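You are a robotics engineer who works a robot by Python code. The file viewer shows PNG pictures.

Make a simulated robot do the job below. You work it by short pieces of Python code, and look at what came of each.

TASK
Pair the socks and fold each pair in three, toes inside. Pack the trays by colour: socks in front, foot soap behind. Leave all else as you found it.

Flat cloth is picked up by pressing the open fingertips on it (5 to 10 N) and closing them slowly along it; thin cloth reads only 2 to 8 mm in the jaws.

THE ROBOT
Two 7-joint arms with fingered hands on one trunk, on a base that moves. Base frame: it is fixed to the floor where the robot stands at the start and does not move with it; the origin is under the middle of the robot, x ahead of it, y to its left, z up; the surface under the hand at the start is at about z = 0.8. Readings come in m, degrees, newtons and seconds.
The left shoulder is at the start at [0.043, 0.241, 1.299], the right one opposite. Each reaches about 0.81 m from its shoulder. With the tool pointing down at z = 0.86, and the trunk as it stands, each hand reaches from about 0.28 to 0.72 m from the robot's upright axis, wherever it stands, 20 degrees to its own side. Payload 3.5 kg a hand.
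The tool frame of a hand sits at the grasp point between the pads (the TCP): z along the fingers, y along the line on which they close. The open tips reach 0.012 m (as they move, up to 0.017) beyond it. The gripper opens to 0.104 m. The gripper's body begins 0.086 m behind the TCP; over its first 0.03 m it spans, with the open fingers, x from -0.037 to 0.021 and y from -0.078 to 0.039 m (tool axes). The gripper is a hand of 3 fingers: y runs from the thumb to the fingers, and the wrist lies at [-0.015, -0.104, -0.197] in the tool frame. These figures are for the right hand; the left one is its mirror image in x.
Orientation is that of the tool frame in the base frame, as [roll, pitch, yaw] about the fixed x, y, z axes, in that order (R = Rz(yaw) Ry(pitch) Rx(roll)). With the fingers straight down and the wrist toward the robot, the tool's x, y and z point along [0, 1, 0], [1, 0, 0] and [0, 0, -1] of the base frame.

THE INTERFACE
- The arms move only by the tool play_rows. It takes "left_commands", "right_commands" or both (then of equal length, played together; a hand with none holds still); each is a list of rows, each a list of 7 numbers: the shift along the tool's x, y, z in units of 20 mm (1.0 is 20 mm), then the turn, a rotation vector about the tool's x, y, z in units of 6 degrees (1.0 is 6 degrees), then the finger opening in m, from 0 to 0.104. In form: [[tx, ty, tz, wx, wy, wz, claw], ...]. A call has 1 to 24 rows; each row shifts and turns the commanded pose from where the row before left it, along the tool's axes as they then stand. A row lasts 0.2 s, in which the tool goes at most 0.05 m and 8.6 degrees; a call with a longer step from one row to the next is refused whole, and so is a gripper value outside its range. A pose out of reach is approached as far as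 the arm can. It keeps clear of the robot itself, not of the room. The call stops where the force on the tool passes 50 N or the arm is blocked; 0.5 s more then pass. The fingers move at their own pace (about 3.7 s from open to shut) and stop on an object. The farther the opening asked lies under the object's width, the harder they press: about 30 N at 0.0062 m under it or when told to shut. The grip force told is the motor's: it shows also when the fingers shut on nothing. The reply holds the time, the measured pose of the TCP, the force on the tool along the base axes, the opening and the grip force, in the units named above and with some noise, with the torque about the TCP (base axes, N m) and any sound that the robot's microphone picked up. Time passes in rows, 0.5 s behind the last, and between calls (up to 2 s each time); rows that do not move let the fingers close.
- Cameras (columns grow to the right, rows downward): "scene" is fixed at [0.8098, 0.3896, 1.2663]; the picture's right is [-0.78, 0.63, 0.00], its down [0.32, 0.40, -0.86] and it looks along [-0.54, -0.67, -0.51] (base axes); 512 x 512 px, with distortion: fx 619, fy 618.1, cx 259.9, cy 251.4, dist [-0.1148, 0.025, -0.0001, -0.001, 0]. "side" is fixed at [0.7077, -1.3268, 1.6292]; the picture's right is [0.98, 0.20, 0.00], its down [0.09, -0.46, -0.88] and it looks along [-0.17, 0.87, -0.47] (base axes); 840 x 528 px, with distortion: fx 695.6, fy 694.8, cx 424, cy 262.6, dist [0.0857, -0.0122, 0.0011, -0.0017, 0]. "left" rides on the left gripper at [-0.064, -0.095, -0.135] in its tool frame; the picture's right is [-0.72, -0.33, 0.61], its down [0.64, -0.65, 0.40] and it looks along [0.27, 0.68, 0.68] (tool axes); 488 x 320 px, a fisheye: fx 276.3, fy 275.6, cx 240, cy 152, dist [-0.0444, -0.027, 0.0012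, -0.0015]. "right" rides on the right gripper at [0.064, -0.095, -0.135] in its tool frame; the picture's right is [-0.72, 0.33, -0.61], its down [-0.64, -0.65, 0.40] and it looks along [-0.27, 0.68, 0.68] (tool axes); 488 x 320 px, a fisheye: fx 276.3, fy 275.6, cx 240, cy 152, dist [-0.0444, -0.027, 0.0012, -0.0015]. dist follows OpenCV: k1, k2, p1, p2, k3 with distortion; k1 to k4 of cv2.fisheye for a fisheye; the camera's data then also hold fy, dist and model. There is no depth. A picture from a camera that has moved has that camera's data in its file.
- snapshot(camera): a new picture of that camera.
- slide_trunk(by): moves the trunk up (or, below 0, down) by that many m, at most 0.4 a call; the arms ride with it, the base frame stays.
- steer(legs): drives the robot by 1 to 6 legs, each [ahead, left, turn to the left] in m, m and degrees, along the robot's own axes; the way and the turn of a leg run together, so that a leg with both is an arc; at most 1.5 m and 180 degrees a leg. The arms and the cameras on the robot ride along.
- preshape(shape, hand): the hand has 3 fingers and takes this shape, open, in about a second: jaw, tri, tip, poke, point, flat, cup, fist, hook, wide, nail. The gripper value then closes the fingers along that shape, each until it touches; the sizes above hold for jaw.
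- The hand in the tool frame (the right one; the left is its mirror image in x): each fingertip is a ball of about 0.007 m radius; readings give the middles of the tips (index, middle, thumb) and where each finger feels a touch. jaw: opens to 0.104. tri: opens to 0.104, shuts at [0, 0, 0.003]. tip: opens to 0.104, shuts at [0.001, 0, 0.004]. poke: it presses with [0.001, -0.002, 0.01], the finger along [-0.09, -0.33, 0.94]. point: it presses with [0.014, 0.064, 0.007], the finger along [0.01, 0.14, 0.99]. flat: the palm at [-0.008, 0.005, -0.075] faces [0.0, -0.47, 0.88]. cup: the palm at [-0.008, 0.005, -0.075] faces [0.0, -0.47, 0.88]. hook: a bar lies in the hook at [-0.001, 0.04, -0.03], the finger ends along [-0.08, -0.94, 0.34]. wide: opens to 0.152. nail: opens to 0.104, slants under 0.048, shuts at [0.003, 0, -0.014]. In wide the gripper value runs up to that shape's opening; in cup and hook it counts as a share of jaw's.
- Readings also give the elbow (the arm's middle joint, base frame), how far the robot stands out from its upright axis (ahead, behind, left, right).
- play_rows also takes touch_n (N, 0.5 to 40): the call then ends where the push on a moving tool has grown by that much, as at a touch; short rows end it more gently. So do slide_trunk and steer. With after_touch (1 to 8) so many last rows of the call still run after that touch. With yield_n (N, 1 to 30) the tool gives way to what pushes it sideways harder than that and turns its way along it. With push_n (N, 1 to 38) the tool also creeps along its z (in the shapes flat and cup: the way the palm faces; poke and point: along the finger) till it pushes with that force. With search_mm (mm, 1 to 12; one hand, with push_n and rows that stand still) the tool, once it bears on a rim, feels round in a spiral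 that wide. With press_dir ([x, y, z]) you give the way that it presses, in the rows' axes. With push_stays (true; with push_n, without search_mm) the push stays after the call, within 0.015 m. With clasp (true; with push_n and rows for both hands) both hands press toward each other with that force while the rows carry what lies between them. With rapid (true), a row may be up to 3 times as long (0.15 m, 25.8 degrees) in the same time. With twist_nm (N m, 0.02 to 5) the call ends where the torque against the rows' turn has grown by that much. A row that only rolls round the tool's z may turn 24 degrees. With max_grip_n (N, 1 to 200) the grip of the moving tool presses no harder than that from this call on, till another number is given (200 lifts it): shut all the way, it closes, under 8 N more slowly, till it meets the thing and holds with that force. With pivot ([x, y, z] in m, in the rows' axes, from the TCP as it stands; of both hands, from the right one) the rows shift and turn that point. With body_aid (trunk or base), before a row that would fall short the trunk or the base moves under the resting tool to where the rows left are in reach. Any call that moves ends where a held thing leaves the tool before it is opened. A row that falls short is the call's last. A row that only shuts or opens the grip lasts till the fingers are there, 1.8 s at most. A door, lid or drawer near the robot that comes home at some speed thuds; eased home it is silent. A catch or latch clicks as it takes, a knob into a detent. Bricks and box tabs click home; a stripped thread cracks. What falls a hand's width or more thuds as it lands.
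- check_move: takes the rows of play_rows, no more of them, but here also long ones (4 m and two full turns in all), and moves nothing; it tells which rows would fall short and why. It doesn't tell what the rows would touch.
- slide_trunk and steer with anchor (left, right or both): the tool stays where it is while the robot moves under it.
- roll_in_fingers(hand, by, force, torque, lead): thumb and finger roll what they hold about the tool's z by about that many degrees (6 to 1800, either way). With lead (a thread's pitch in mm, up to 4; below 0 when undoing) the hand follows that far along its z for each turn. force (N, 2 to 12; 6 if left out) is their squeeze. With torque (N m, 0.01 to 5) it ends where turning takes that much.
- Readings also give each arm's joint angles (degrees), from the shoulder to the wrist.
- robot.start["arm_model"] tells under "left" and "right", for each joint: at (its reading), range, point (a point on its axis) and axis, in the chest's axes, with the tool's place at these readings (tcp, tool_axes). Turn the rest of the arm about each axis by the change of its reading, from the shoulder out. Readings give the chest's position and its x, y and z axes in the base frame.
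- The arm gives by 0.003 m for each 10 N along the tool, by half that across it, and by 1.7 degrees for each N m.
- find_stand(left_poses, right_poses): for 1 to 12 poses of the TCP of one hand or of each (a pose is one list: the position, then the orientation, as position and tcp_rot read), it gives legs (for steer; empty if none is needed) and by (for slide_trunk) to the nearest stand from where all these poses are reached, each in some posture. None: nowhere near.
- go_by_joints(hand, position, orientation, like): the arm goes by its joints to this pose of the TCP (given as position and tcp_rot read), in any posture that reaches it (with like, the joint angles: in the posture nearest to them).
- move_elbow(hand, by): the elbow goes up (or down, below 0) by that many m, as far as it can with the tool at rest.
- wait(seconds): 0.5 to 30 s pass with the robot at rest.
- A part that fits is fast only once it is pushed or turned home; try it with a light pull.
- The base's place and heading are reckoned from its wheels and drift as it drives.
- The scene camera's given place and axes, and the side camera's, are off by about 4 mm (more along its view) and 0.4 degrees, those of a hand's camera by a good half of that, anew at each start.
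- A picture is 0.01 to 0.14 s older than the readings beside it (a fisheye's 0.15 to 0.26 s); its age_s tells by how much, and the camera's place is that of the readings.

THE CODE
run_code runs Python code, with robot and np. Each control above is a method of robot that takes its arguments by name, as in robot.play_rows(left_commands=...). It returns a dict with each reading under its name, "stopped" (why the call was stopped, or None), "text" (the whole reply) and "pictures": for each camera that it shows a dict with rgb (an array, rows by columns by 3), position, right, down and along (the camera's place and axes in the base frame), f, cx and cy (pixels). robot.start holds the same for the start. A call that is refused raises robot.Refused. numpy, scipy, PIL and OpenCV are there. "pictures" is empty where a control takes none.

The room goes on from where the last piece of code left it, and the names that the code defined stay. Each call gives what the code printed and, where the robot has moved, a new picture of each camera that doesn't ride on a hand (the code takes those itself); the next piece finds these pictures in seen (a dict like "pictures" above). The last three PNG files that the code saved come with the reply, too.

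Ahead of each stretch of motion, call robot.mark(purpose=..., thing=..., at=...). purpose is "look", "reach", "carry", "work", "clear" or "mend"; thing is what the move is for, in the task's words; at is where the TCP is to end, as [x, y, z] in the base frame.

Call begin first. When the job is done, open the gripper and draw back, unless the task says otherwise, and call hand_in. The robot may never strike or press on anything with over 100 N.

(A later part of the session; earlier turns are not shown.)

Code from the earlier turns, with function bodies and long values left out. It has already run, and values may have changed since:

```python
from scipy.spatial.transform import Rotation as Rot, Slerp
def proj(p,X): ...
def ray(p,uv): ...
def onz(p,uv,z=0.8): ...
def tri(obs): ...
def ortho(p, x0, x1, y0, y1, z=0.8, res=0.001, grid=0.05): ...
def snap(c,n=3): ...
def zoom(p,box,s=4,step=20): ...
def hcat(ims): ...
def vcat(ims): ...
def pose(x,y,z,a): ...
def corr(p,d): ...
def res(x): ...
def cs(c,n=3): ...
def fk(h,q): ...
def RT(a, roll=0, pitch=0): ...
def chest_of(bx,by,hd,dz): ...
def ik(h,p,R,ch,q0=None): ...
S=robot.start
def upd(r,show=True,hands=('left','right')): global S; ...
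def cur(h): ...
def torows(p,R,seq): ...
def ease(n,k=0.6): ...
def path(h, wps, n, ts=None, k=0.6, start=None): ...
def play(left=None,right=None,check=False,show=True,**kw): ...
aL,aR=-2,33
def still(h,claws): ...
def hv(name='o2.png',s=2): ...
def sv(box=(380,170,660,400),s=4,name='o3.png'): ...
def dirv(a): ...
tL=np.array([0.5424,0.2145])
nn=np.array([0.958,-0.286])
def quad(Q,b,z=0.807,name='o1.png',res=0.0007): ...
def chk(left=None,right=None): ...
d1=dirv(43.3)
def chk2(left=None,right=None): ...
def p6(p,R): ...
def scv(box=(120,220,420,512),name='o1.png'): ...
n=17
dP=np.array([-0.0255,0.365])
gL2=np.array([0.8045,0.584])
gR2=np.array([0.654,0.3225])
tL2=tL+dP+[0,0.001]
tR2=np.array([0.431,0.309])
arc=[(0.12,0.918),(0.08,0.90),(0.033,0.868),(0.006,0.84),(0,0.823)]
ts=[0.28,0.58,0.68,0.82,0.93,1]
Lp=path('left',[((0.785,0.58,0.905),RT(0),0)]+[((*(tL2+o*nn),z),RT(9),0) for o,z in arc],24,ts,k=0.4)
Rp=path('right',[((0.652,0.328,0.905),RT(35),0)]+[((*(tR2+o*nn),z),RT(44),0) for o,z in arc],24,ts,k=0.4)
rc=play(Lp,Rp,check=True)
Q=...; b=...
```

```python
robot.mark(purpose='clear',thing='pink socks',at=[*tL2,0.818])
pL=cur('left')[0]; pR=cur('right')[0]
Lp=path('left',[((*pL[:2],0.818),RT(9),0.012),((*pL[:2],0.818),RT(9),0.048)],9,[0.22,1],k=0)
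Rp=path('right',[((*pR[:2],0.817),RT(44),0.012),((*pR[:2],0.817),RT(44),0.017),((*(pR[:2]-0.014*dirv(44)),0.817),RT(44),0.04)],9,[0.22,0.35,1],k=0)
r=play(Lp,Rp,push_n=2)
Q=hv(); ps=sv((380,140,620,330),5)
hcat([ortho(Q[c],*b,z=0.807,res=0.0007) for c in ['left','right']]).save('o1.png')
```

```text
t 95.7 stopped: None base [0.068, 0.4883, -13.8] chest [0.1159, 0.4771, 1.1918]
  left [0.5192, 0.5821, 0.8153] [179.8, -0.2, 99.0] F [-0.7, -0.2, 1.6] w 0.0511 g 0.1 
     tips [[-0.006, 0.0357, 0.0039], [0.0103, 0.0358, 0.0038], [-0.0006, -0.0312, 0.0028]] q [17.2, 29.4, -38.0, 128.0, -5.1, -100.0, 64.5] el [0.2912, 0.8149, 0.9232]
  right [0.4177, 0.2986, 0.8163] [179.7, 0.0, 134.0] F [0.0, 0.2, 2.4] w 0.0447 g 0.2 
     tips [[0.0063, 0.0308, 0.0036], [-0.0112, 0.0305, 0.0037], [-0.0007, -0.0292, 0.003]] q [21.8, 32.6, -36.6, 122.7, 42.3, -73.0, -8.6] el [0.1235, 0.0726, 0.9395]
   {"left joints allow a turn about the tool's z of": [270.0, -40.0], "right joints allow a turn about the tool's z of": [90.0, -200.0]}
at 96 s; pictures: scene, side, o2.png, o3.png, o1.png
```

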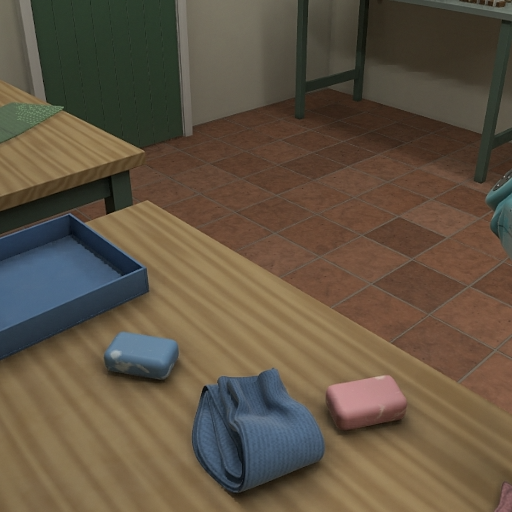

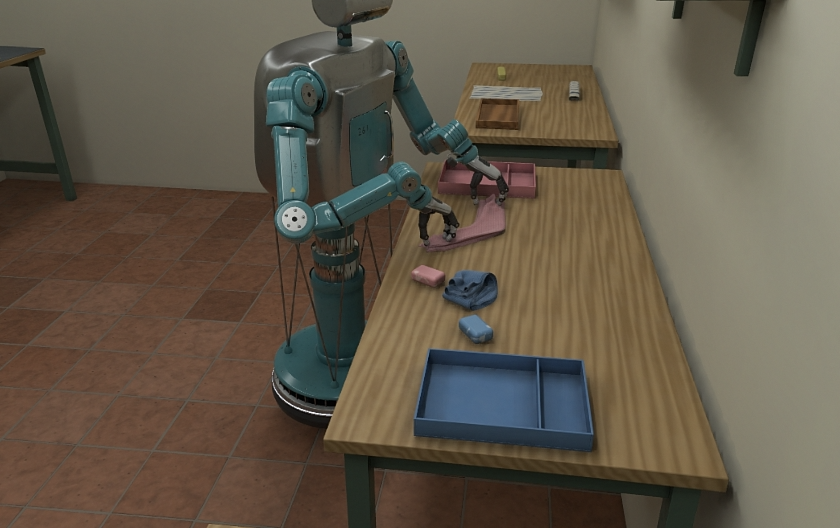

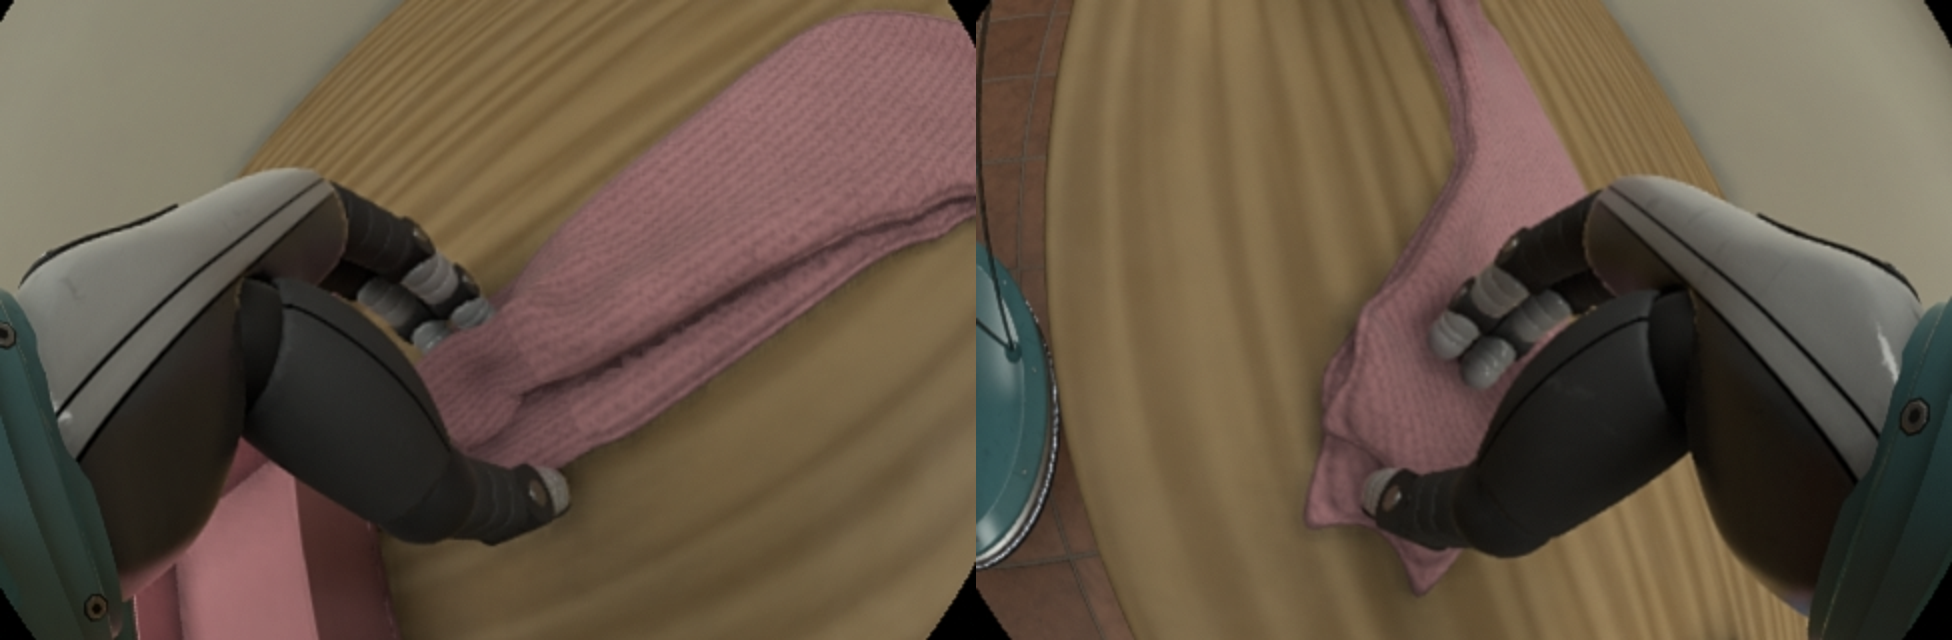

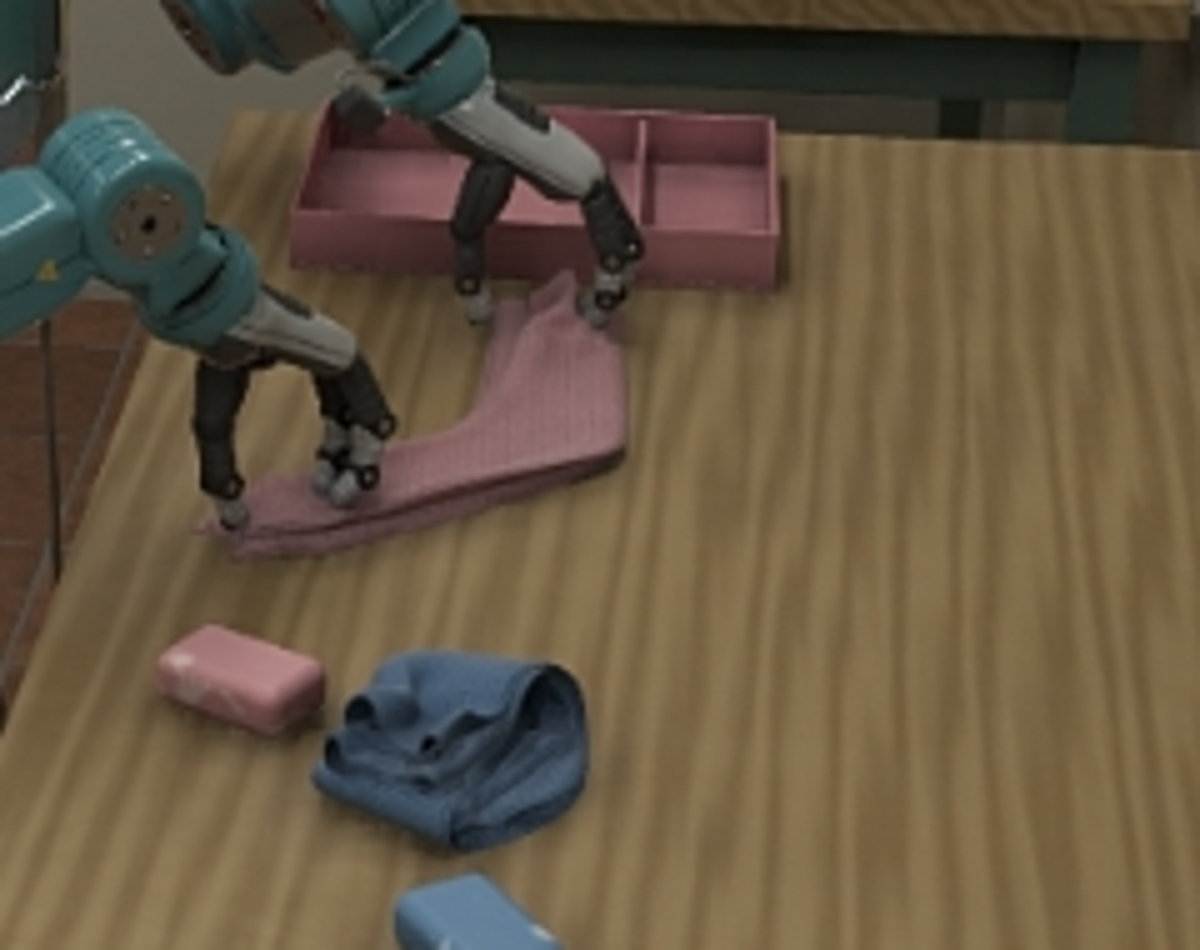

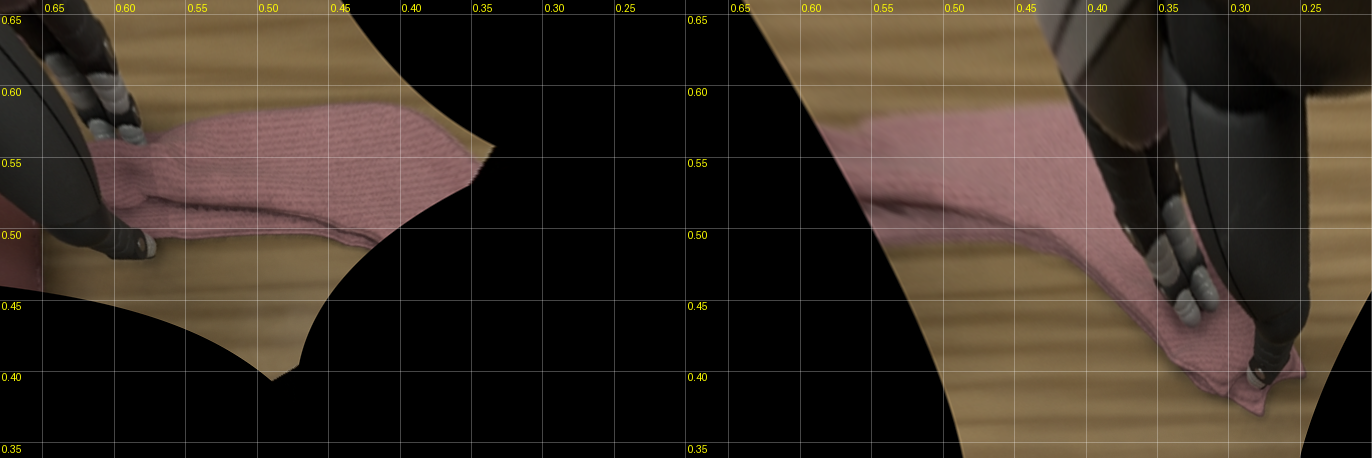

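```python
Cb=Rot.from_euler('z',13.8,degrees=True).as_matrix()@np.array(S['chest axes']).T
def chest_of(bx,by,hd):
    Rz=Rot.from_euler('z',hd,degrees=True).as_matrix()
    return np.array([bx,by,1.191])+Rz@np.array([0.049,0,0]),Rz@Cb
L=[('right',(0.418,0.295,0.85),RT(-46)),('right',(0.45,0.325,0.885),RT(-38,-34)),('right',(0.48,0.35,0.895),RT(-32,-52)),('right',(0.51,0.41,0.86),RT(-23,-61)),
('right',(0.535,0.585,0.85),RT(3)),('right',(0.51,0.42,0.86),RT(-15,73)),('right',(0.52,0.425,0.92),RT(-15)),('right',(0.46,0.76,0.92),RT(40)),
('left',(0.52,0.425,0.92),RT(-15)),('left',(0.46,0.76,0.92),RT(-15)),('left',(0.46,0.76,0.92),RT(-60)),
('right',(0.437,0.108,0.815),RT(-20)),('right',(0.605,0.76,0.82),RT(88))]
for st in [(0.06,0.68,0),(0.06,0.62,12),(0.06,0.66,8)]:
    print(st)
    for h,p,R in L:
        q,e,el,w=ik(h,p,R,chest_of(*st)); print('  ',h,p,q.round(0),round(e,1),el.round(2),w.round(2))
```

```text
(0.06, 0.68, 0)
   right (0.418, 0.295, 0.85) [  -7.   43.   -0.  138.    8. -100.   69.] 0.0 [ 0.02 -0.45 -0.22] [ 0.25 -0.32 -0.11]
   right (0.45, 0.325, 0.885) [  16.   -8.   -1.  123.  -57. -103.   -1.] 0.0 [ 0.13 -0.2  -0.28] [ 0.34 -0.21 -0.09]
   right (0.48, 0.35, 0.895) [  21.   -9.  -10.  108.  -70. -102.   -5.] 0.0 [ 0.15 -0.19 -0.27] [ 0.38 -0.15 -0.11]
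   right (0.51, 0.41, 0.86) [  22.   -9.  -22.   92.  -73. -101.    3.] 0.0 [ 0.16 -0.18 -0.26] [ 0.4  -0.07 -0.17]
   right (0.535, 0.585, 0.85) [ 43.  26. -55. 116.  14. -91.  56.] 0.0 [ 0.23 -0.35 -0.19] [ 0.34 -0.11 -0.1 ]
   right (0.51, 0.42, 0.86) [ -6.  22.  15. 102.  94. -49.   6.] 0.0 [ 0.02 -0.36 -0.28] [ 0.29 -0.42 -0.25]
   right (0.52, 0.425, 0.92) [ 43.  50. -42. 130.  29. -98.  67.] 0.0 [ 0.18 -0.46 -0.14] [ 0.32 -0.24 -0.03]
   right (0.46, 0.76, 0.92) [ 85.  12. -92. 114.  43. -75.  66.] 0.0 [ 0.32 -0.27 -0.03] [ 0.29  0.   -0.03]
   left (0.52, 0.425, 0.92) [ 84. -23. -90.  66.  40. -78.  78.] 24.3 [ 0.28  0.1  -0.03] [ 0.32 -0.18 -0.03]
   left (0.46, 0.76, 0.92) [  54.   32.  -62.  136.   27. -101.   62.] 0.0 [ 0.24  0.38 -0.15] [ 0.26  0.12 -0.04]
   left (0.46, 0.76, 0.92) [ 49.  39. -50. 128.  57. -78.  10.] 0.0 [ 0.22  0.42 -0.15] [ 0.32  0.18 -0.03]
   right (0.437, 0.108, 0.815) [-13.  43.  33. 101.  45. -63.   5.] 0.0 [-0.   -0.46 -0.21] [ 0.25 -0.55 -0.15]
   right (0.605, 0.76, 0.82) [ 72.  -4. -73.  42.  89. -58. -55.] 0.0 [ 0.31 -0.19 -0.08] [ 0.53 -0.02 -0.1 ]
(0.06, 0.62, 12)
   right (0.418, 0.295, 0.85) [ -18.   33.    8.  144.   -1. -104.   70.] 17.9 [-0.03 -0.41 -0.25] [ 0.2  -0.32 -0.13]
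   right (0.45, 0.325, 0.885) [  10.  -11.    3.  131.  -64. -106.    0.] 0.0 [ 0.1  -0.18 -0.29] [ 0.3  -0.22 -0.09]
   right (0.48, 0.35, 0.895) [  15.  -12.   -5.  115.  -78. -105.   -5.] 0.0 [ 0.12 -0.18 -0.28] [ 0.35 -0.17 -0.11]
   right (0.51, 0.41, 0.86) [  17.  -12.  -15.   97.  -80. -104.    3.] 0.0 [ 0.13 -0.17 -0.27] [ 0.38 -0.1  -0.17]
   right (0.535, 0.585, 0.85) [  34.   25.  -47.  121.    5. -100.   59.] 0.0 [ 0.2  -0.35 -0.22] [ 0.32 -0.13 -0.1 ]
   right (0.51, 0.42, 0.86) [-21.  16.  23. 114.  92. -41.   7.] 0.0 [-0.06 -0.34 -0.28] [ 0.21 -0.41 -0.26]
   right (0.52, 0.425, 0.92) [  41.   60.  -45.  140.   30. -104.   84.] 0.0 [ 0.15 -0.49 -0.11] [ 0.27 -0.25 -0.04]
   right (0.46, 0.76, 0.92) [ 82.  14. -89. 115.  39. -82.  73.] 0.0 [ 0.32 -0.29 -0.04] [ 0.29 -0.01 -0.03]
   left (0.52, 0.425, 0.92) [ 82. -23. -90.  73.  39. -75.  73.] 32.6 [ 0.28  0.1  -0.04] [ 0.29 -0.18 -0.04]
   left (0.46, 0.76, 0.92) [ 65.  34. -71. 129.  36. -87.  58.] 0.0 [ 0.26  0.39 -0.1 ] [ 0.29  0.12 -0.03]
   left (0.46, 0.76, 0.92) [ 58.  36. -56. 118.  66. -73.  -4.] 0.0 [ 0.25  0.4  -0.12] [ 0.36  0.16 -0.02]
   right (0.437, 0.108, 0.815) [-22.  22.  53. 116.  39. -71.  -0.] 0.0 [-0.06 -0.38 -0.26] [ 0.14 -0.54 -0.16]
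   right (0.605, 0.76, 0.82) [ 69.   8. -70.  57.  81. -56. -39.] 0.0 [ 0.31 -0.26 -0.1 ] [ 0.52 -0.08 -0.1 ]
(0.06, 0.66, 8)
   right (0.418, 0.295, 0.85) [ -14.   16.   19.  144.   -4. -100.   44.] 0.0 [-0.02 -0.33 -0.29] [ 0.2  -0.33 -0.12]
   right (0.45, 0.325, 0.885) [  12.   -9.    5.  129.  -59. -104.   -2.] 0.0 [ 0.11 -0.2  -0.29] [ 0.31 -0.24 -0.09]
   right (0.48, 0.35, 0.895) [  16.  -10.   -4.  115.  -73. -103.   -6.] 0.0 [ 0.13 -0.19 -0.28] [ 0.36 -0.18 -0.11]
   right (0.51, 0.41, 0.86) [  18.   -9.  -15.   98.  -76. -101.    1.] 0.0 [ 0.14 -0.18 -0.27] [ 0.39 -0.11 -0.17]
   right (0.535, 0.585, 0.85) [ 40.  32. -53. 122.  13. -95.  62.] 0.0 [ 0.21 -0.38 -0.2 ] [ 0.32 -0.14 -0.1 ]
   right (0.51, 0.42, 0.86) [-16.  18.  25. 108.  95. -48.   5.] 0.0 [-0.03 -0.35 -0.28] [ 0.23 -0.44 -0.26]
   right (0.52, 0.425, 0.92) [  34.   58.  -35.  137.   30. -100.   74.] 0.1 [ 0.14 -0.49 -0.13] [ 0.28 -0.27 -0.03]
   right (0.46, 0.76, 0.92) [ 83.  17. -90. 118.  41. -79.  71.] 0.0 [ 0.31 -0.3  -0.04] [ 0.29 -0.02 -0.03]
   left (0.52, 0.425, 0.92) [ 82. -23. -90.  71.  38. -75.  75.] 46.1 [ 0.28  0.1  -0.04] [ 0.29 -0.18 -0.04]
   left (0.46, 0.76, 0.92) [ 64.  30. -71. 131.  33. -93.  63.] 0.0 [ 0.27  0.37 -0.11] [ 0.28  0.1  -0.04]
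   left (0.46, 0.76, 0.92) [ 59.  36. -60. 121.  62. -72.   5.] 0.0 [ 0.25  0.4  -0.12] [ 0.34  0.15 -0.03]
   right (0.437, 0.108, 0.815) [-18.  30.  49. 107.  42. -69.  -2.] 0.0 [-0.04 -0.41 -0.24] [ 0.18 -0.56 -0.16]
   right (0.605, 0.76, 0.82) [ 69.   8. -70.  57.  82. -57. -43.] 0.0 [ 0.31 -0.26 -0.1 ] [ 0.52 -0.08 -0.1 ]
at 96 s; pictures: none, as the robot has not moved
```

```python
robot.mark(purpose='reach',thing='toes of the pink socks',at=[0.415,0.293,0.811])
n=13
Lp=path('left',[((0.52,0.588,0.885),RT(8),.065),((0.535,0.77,0.90),RT(0),.085)],n,[0.4,1],k=0.3)
Rp=path('right',[((0.418,0.298,0.845),RT(40),.05),((0.416,0.294,0.853),RT(-25),.078)],n,[0.2,1],k=0.3)
rc=play(Lp,Rp,check=True)
if 'every row' in rc['text']:
    r=play(Lp,Rp)
    def leg(x,y,hd):
        bx,by,h0=S['robot x, y, heading']; th=hd-h0
        D=Rot.from_euler('z',-(h0+th/2),degrees=True).apply([x-bx,y-by,0])[:2]
        return [float(D[0]),float(D[1]),float(th)]
    r=upd(robot.steer(legs=[leg(0.05,0.68,0)],anchor='right'))
    Q=hv(); ps=sv((380,140,620,330),5)
    hcat([ortho(p_,*b,z=0.807,res=0.0007) for p_ in [Q['right'],ps]]).save('o1.png')
```

```text
left_commands max step 0.03133757941352502 1.1785768472158888
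right_commands max step 0.011495489145859926 7.181952662721889
every row is in reach
left fingertips at the last pose, as now bent (base frame): [[0.569, 0.764, 0.893], [0.569, 0.781, 0.893], [0.502, 0.77, 0.894]]
right fingertips at the last pose, as now bent (base frame): [[0.447, 0.287, 0.847], [0.44, 0.272, 0.847], [0.39, 0.307, 0.848]]
t 98.9 stopped: None base [0.068, 0.4883, -13.8] chest [0.1168, 0.4769, 1.1906]
  left [0.5318, 0.7707, 0.8964] [179.7, 0.3, 89.9] F [-0.3, 0.0, -0.6] w 0.0871 g 0.1 
     tips [[-0.0068, 0.0495, 0.0046], [0.0108, 0.05, 0.0052], [0.0001, -0.0513, 0.0033]] q [-14.7, 53.4, 18.5, 137.7, 35.6, -80.5, 41.7] el [0.216, 0.9567, 1.0157]
  right [0.4158, 0.2937, 0.851] [179.9, 0.0, 64.9] F [0.2, 0.3, 0.1] w 0.0764 g 0.2 
     tips [[0.0062, 0.0459, 0.0039], [-0.0111, 0.0462, 0.0033], [0.0003, -0.0469, 0.0029]] q [14.8, 9.7, -41.5, 131.9, -18.4, -106.7, 45.3] el [0.1221, 0.1928, 0.8909]
   {"left joints allow a turn about the tool's z of": [230.0, -40.0], "right joints allow a turn about the tool's z of": [20.0, -270.0]}
t 103.3 stopped: None base [0.0533, 0.6809, -0.5] chest [0.1025, 0.6811, 1.1905]
  left [0.4332, 1.066, 0.896] [179.8, 0.3, 103.7] F [-0.8, -0.6, -0.6] w 0.0866 g 0.1 
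     tips [[-0.0068, 0.0495, 0.0046], [0.0108, 0.05, 0.0052], [0.0001, -0.0513, 0.0033]] q [-14.6, 53.3, 18.2, 137.7, 35.4, -80.6, 41.8] el [0.0851, 1.1694, 1.0159]
  right [0.414, 0.2956, 0.8519] [-179.9, -0.3, 65.3] F [-1.3, 0.4, -0.1] w 0.0764 g 0.0 
     tips [[0.0062, 0.0459, 0.0039], [-0.0111, 0.0462, 0.0033], [0.0003, -0.0469, 0.0029]] q [-12.7, 36.6, 13.1, 137.1, 18.2, -85.8, 39.9] el [0.0595, 0.2583, 0.9555]
at 103 s; pictures: scene, side, o2.png, o3.png, o1.png
```

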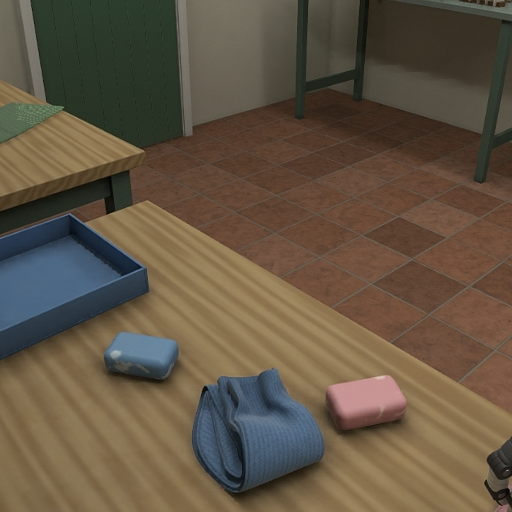

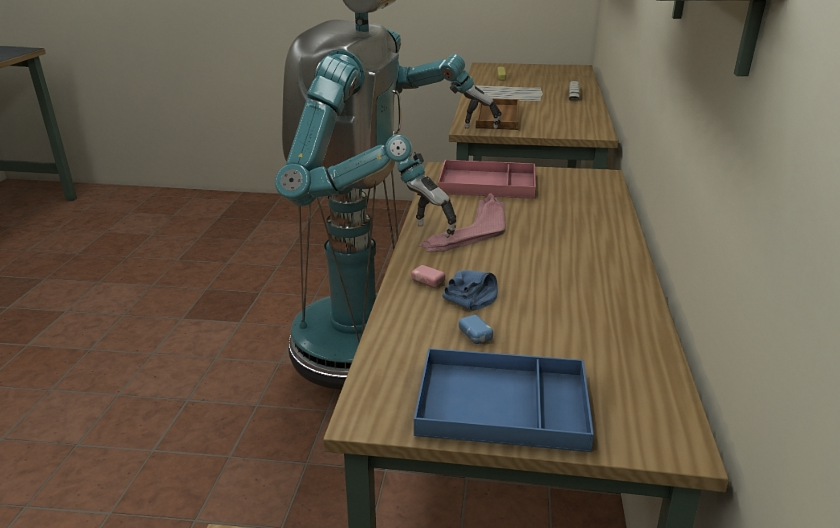

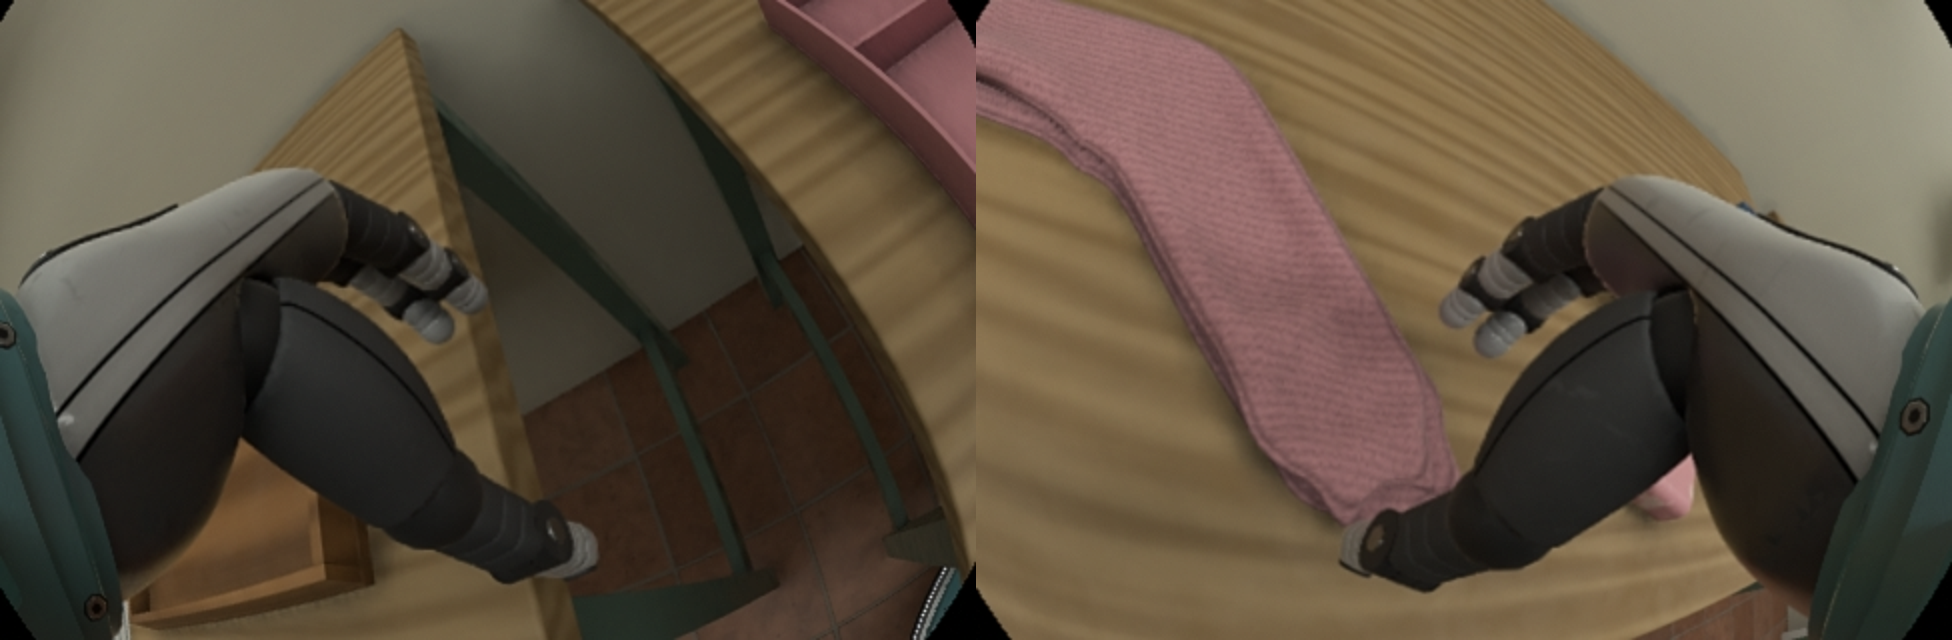

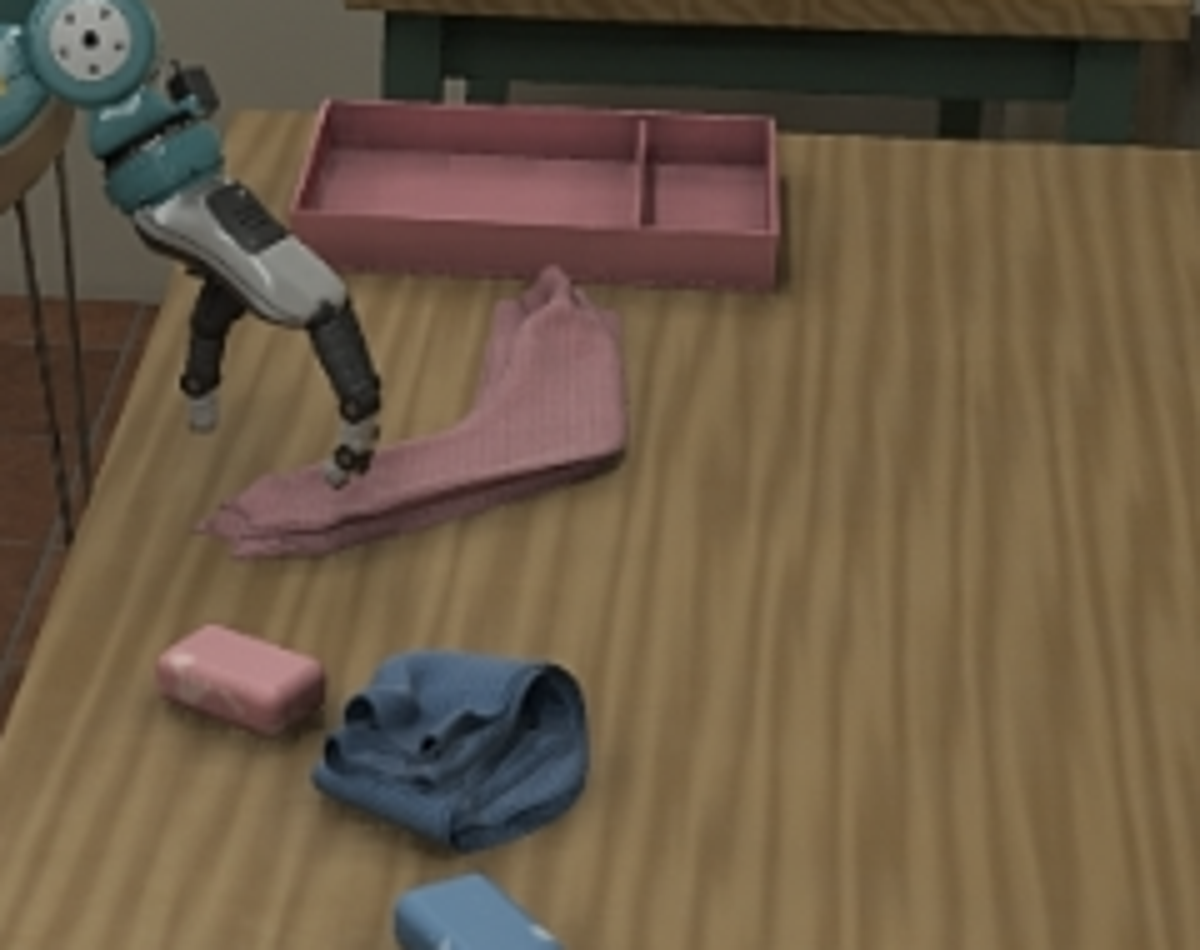

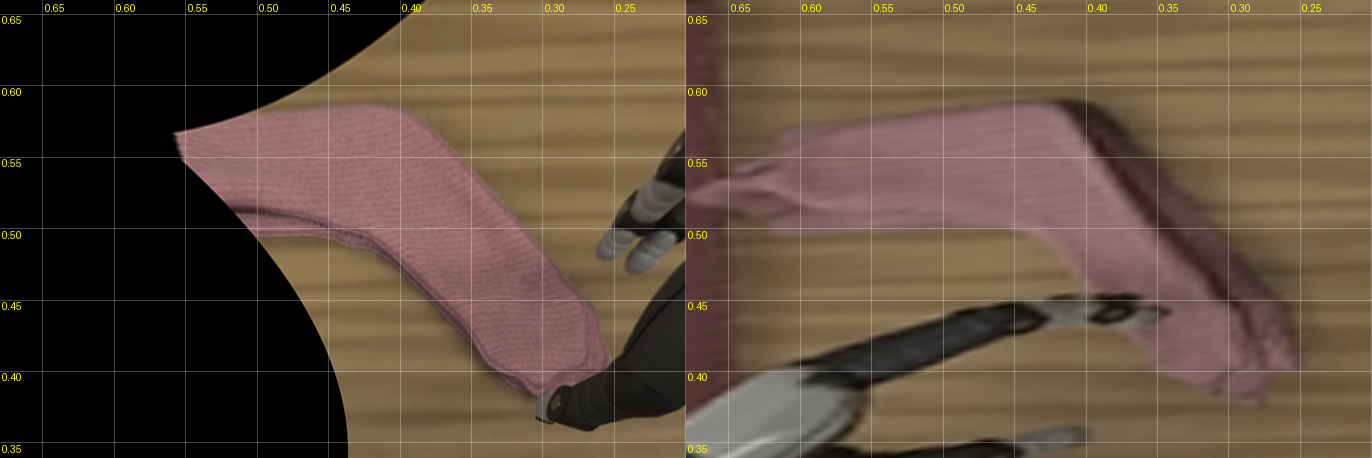

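```python
g=np.array([0.415,0.290])
Fp=g+0.08*d1; d2p=dirv(65)
def toearc(rr=-66):
    return [((*(Fp-0.068*d1),0.847),RT(-43,rr*.25),0),((*(Fp-0.038*d1),0.872),RT(-38,rr*.62),0),((*Fp,0.879),RT(-32,rr*.92),0),((*(Fp+0.035*d2p),0.868),RT(-27,rr),0)]
robot.mark(purpose='reach',thing='toes of the pink socks',at=[*g,0.811])
seq=path('right',[((*g,0.835),RT(-43),0.078),((*g,0.817),RT(-46),0.078)],6,[0.6,1],k=0.3)
chk2(right=seq+path('right',toearc(),17,start=((*g,0.81),RT(-46),0)))
r=play(right=seq)
r=play(right=still('right',[0.078]*3),push_n=5)
cl=list(np.arange(0.070,0.017,-0.008))+[0,0]
r=play(right=still('right',cl),push_n=5,max_grip_n=12)
Q=hv(); ps=sv((380,140,620,330),5)
chk2(right=path('right',toearc(),17))
```

```text
5.8 every row is in reach
t 104.9 stopped: None base [0.0533, 0.6809, -0.5] chest [0.1022, 0.6814, 1.1905]
  right [0.4152, 0.2915, 0.8174] [-180.0, 0.0, 44.1] F [0.0, 0.0, 0.8] w 0.0764 g 0.1 
     tips [[0.0062, 0.0459, 0.0039], [-0.0111, 0.0462, 0.0033], [0.0003, -0.0469, 0.0029]] q [-7.6, 27.8, 5.1, 132.1, -1.0, -93.3, 53.8] el [0.0719, 0.2985, 0.9265]
   {"right joints allow a turn about the tool's z of": [70.0, -260.0]}
t 105.8 stopped: None base [0.0533, 0.6809, -0.5] chest [0.102, 0.6816, 1.1905]
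  right [0.4159, 0.2915, 0.8124] [179.9, -0.1, 44.0] F [-0.2, 1.1, 2.0] w 0.0763 g 0.1 
     tips [[0.0062, 0.0459, 0.0039], [-0.0111, 0.0462, 0.0033], [0.0003, -0.0469, 0.0029]] q [-8.0, 27.5, 4.8, 131.4, -1.6, -92.2, 54.0] el [0.0696, 0.3011, 0.9244]
   {'left_mean force': [-0.12, -0.32, -0.34], 'right_mean force': [-0.22, -0.01, 0.19], 'right_touch': [None, [-0.0095, 0.0462, 0.0122], None], "right joints allow a turn about the tool's z of": [70.0, -260.0]}
t 109.0 stopped: None base [0.0533, 0.6809, -0.5] chest [0.1009, 0.6826, 1.1906]
  right [0.416, 0.2914, 0.8112] [179.8, -0.2, 44.0] F [0.4, -0.1, 4.9] w 0.0192 g 11.5 
     tips [[0.0071, 0.0134, 0.0024], [-0.011, 0.0162, 0.003], [0.0013, -0.0071, 0.001]] q [-8.2, 27.4, 4.8, 131.2, -1.7, -91.7, 54.0] el [0.068, 0.2984, 0.9223]
   {'left_mean force': [0.0, -0.01, -0.07], 'right_mean force': [0.15, -0.5, 4.44], 'right_touch': [[0.0082, 0.0131, 0.01], [-0.0073, 0.013, 0.0103], None], "right joints allow a turn about the tool's z of": [70.0, -260.0]}
5.4 every row is in reach
at 109 s; pictures: scene, side, o2.png, o3.png
```

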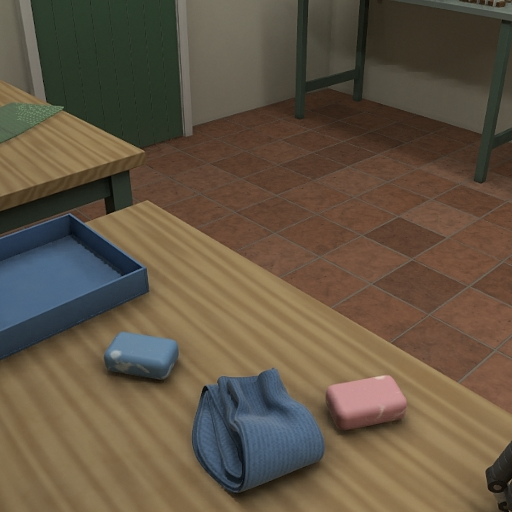

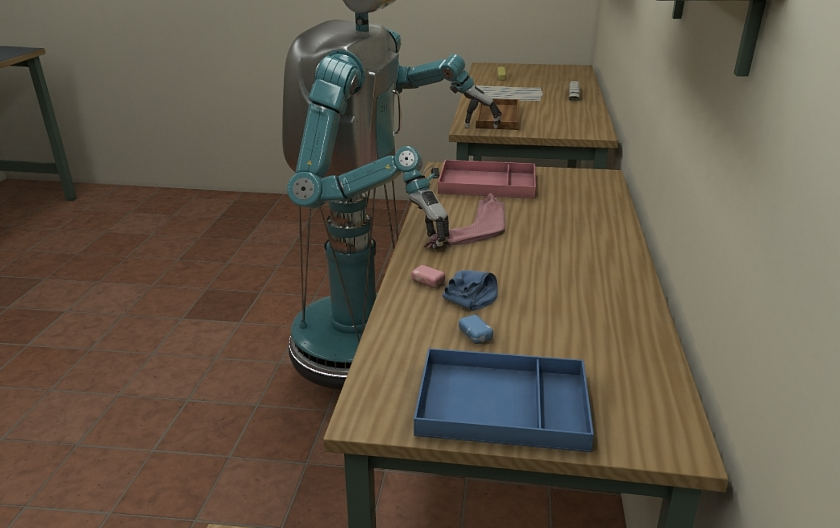

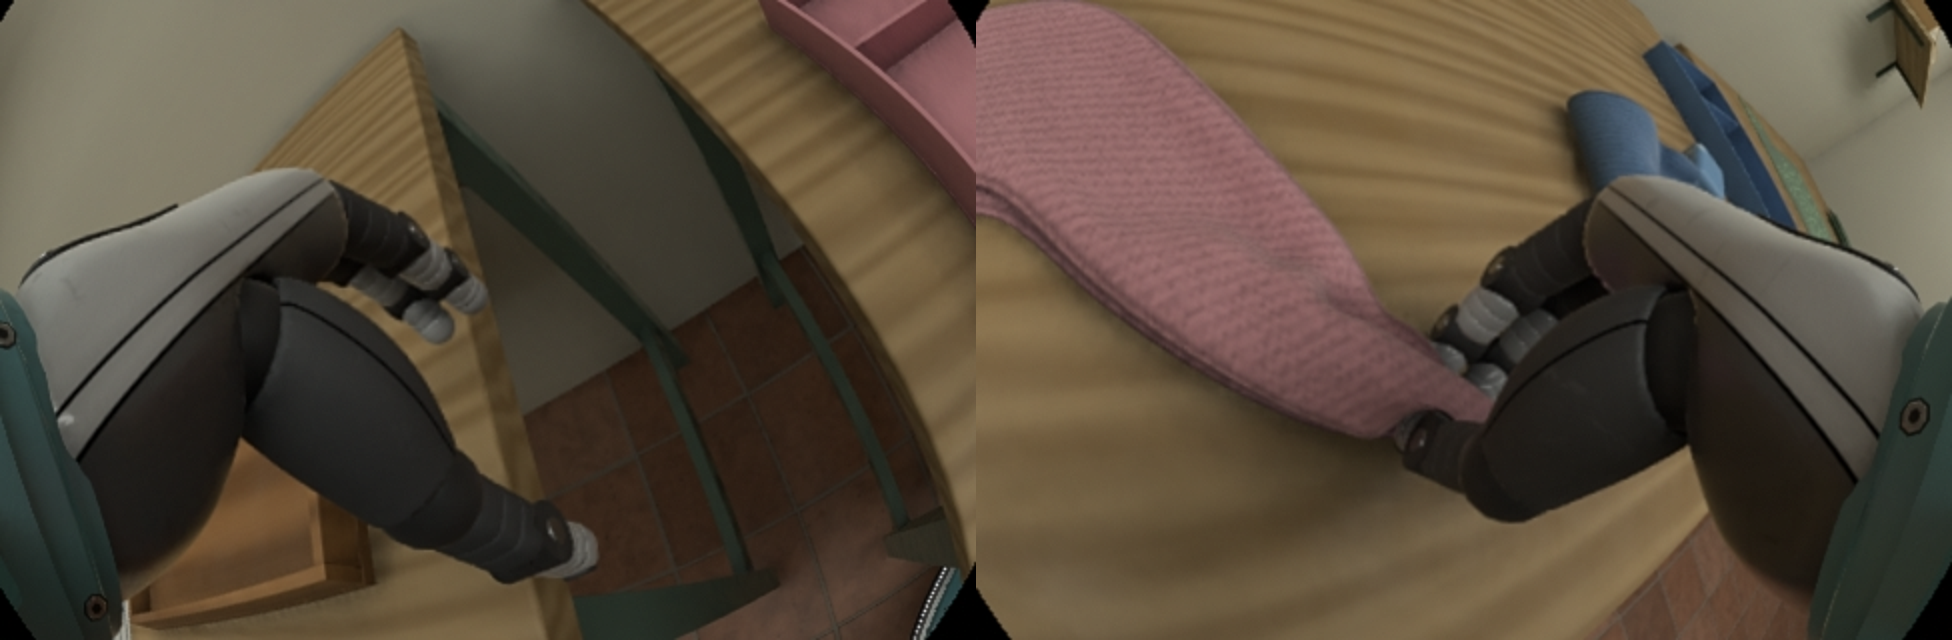

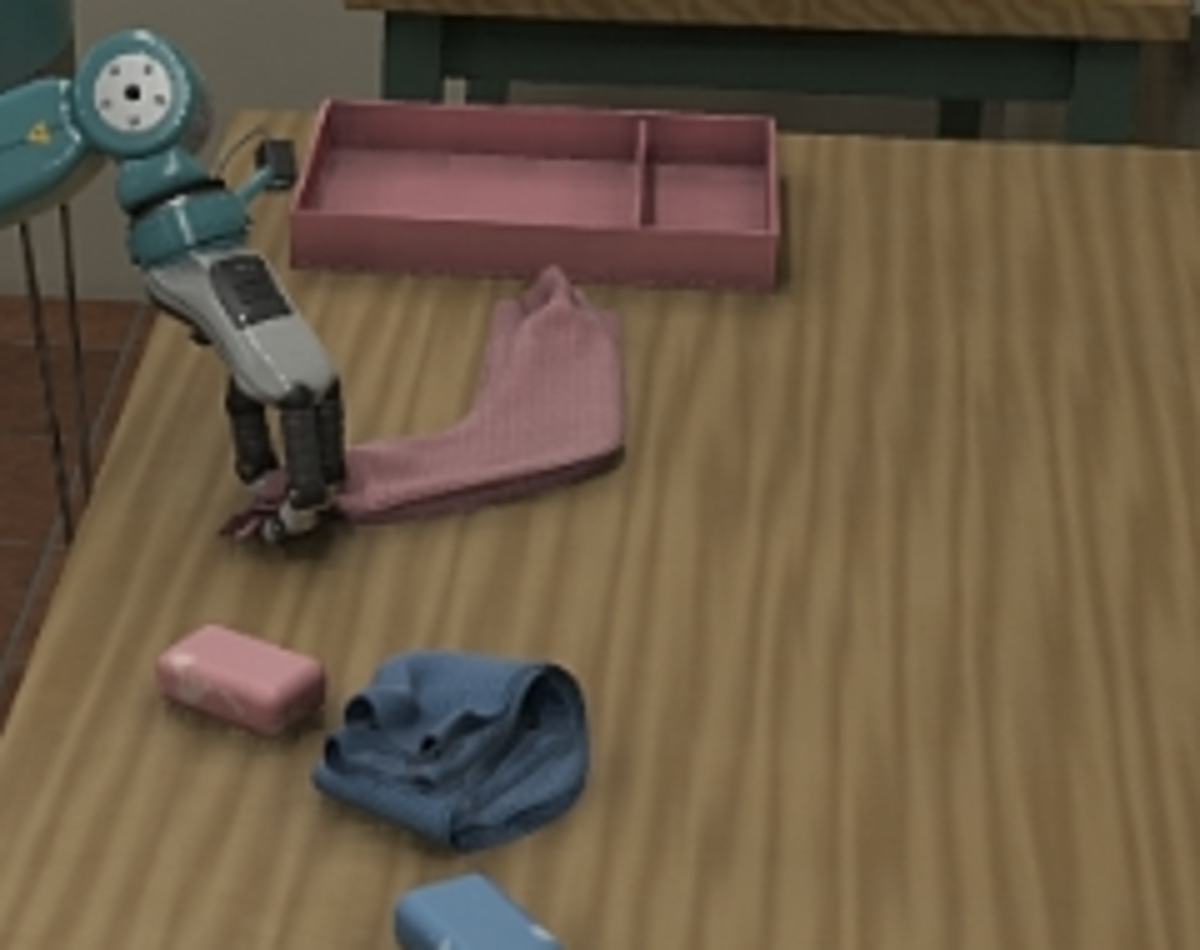

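```python
robot.mark(purpose='work',thing='toes of the pink socks',at=[*(Fp+0.052*d2p),0.857])
r=play(right=path('right',toearc(),17))
Q=hv(); ps=sv((400,160,540,280),8)
zoom(cs('right',3),(0,0,488,320),3,20).save('o1.png'); print(Fp)
```

```text
t 112.9 stopped: None base [0.0533, 0.6808, -0.5] chest [0.1011, 0.6822, 1.1901]
  right [0.4894, 0.3763, 0.865] [-179.6, 66.1, 63.3] F [0.1, 0.2, 0.2] w 0.0107 g 12.2 
     tips [[0.0067, 0.0133, 0.0043], [-0.0105, 0.0137, 0.0034], [0.0005, -0.0068, 0.0004]] q [26.9, 3.3, -31.2, 91.5, -63.0, -113.3, 5.2] el [0.239, 0.4383, 0.9102]
   {"right joints allow a turn about the tool's z of": [50.0, -80.0]}
[0.47322182 0.34486547]
at 113 s; pictures: scene, side, o2.png, o3.png, o1.png
```

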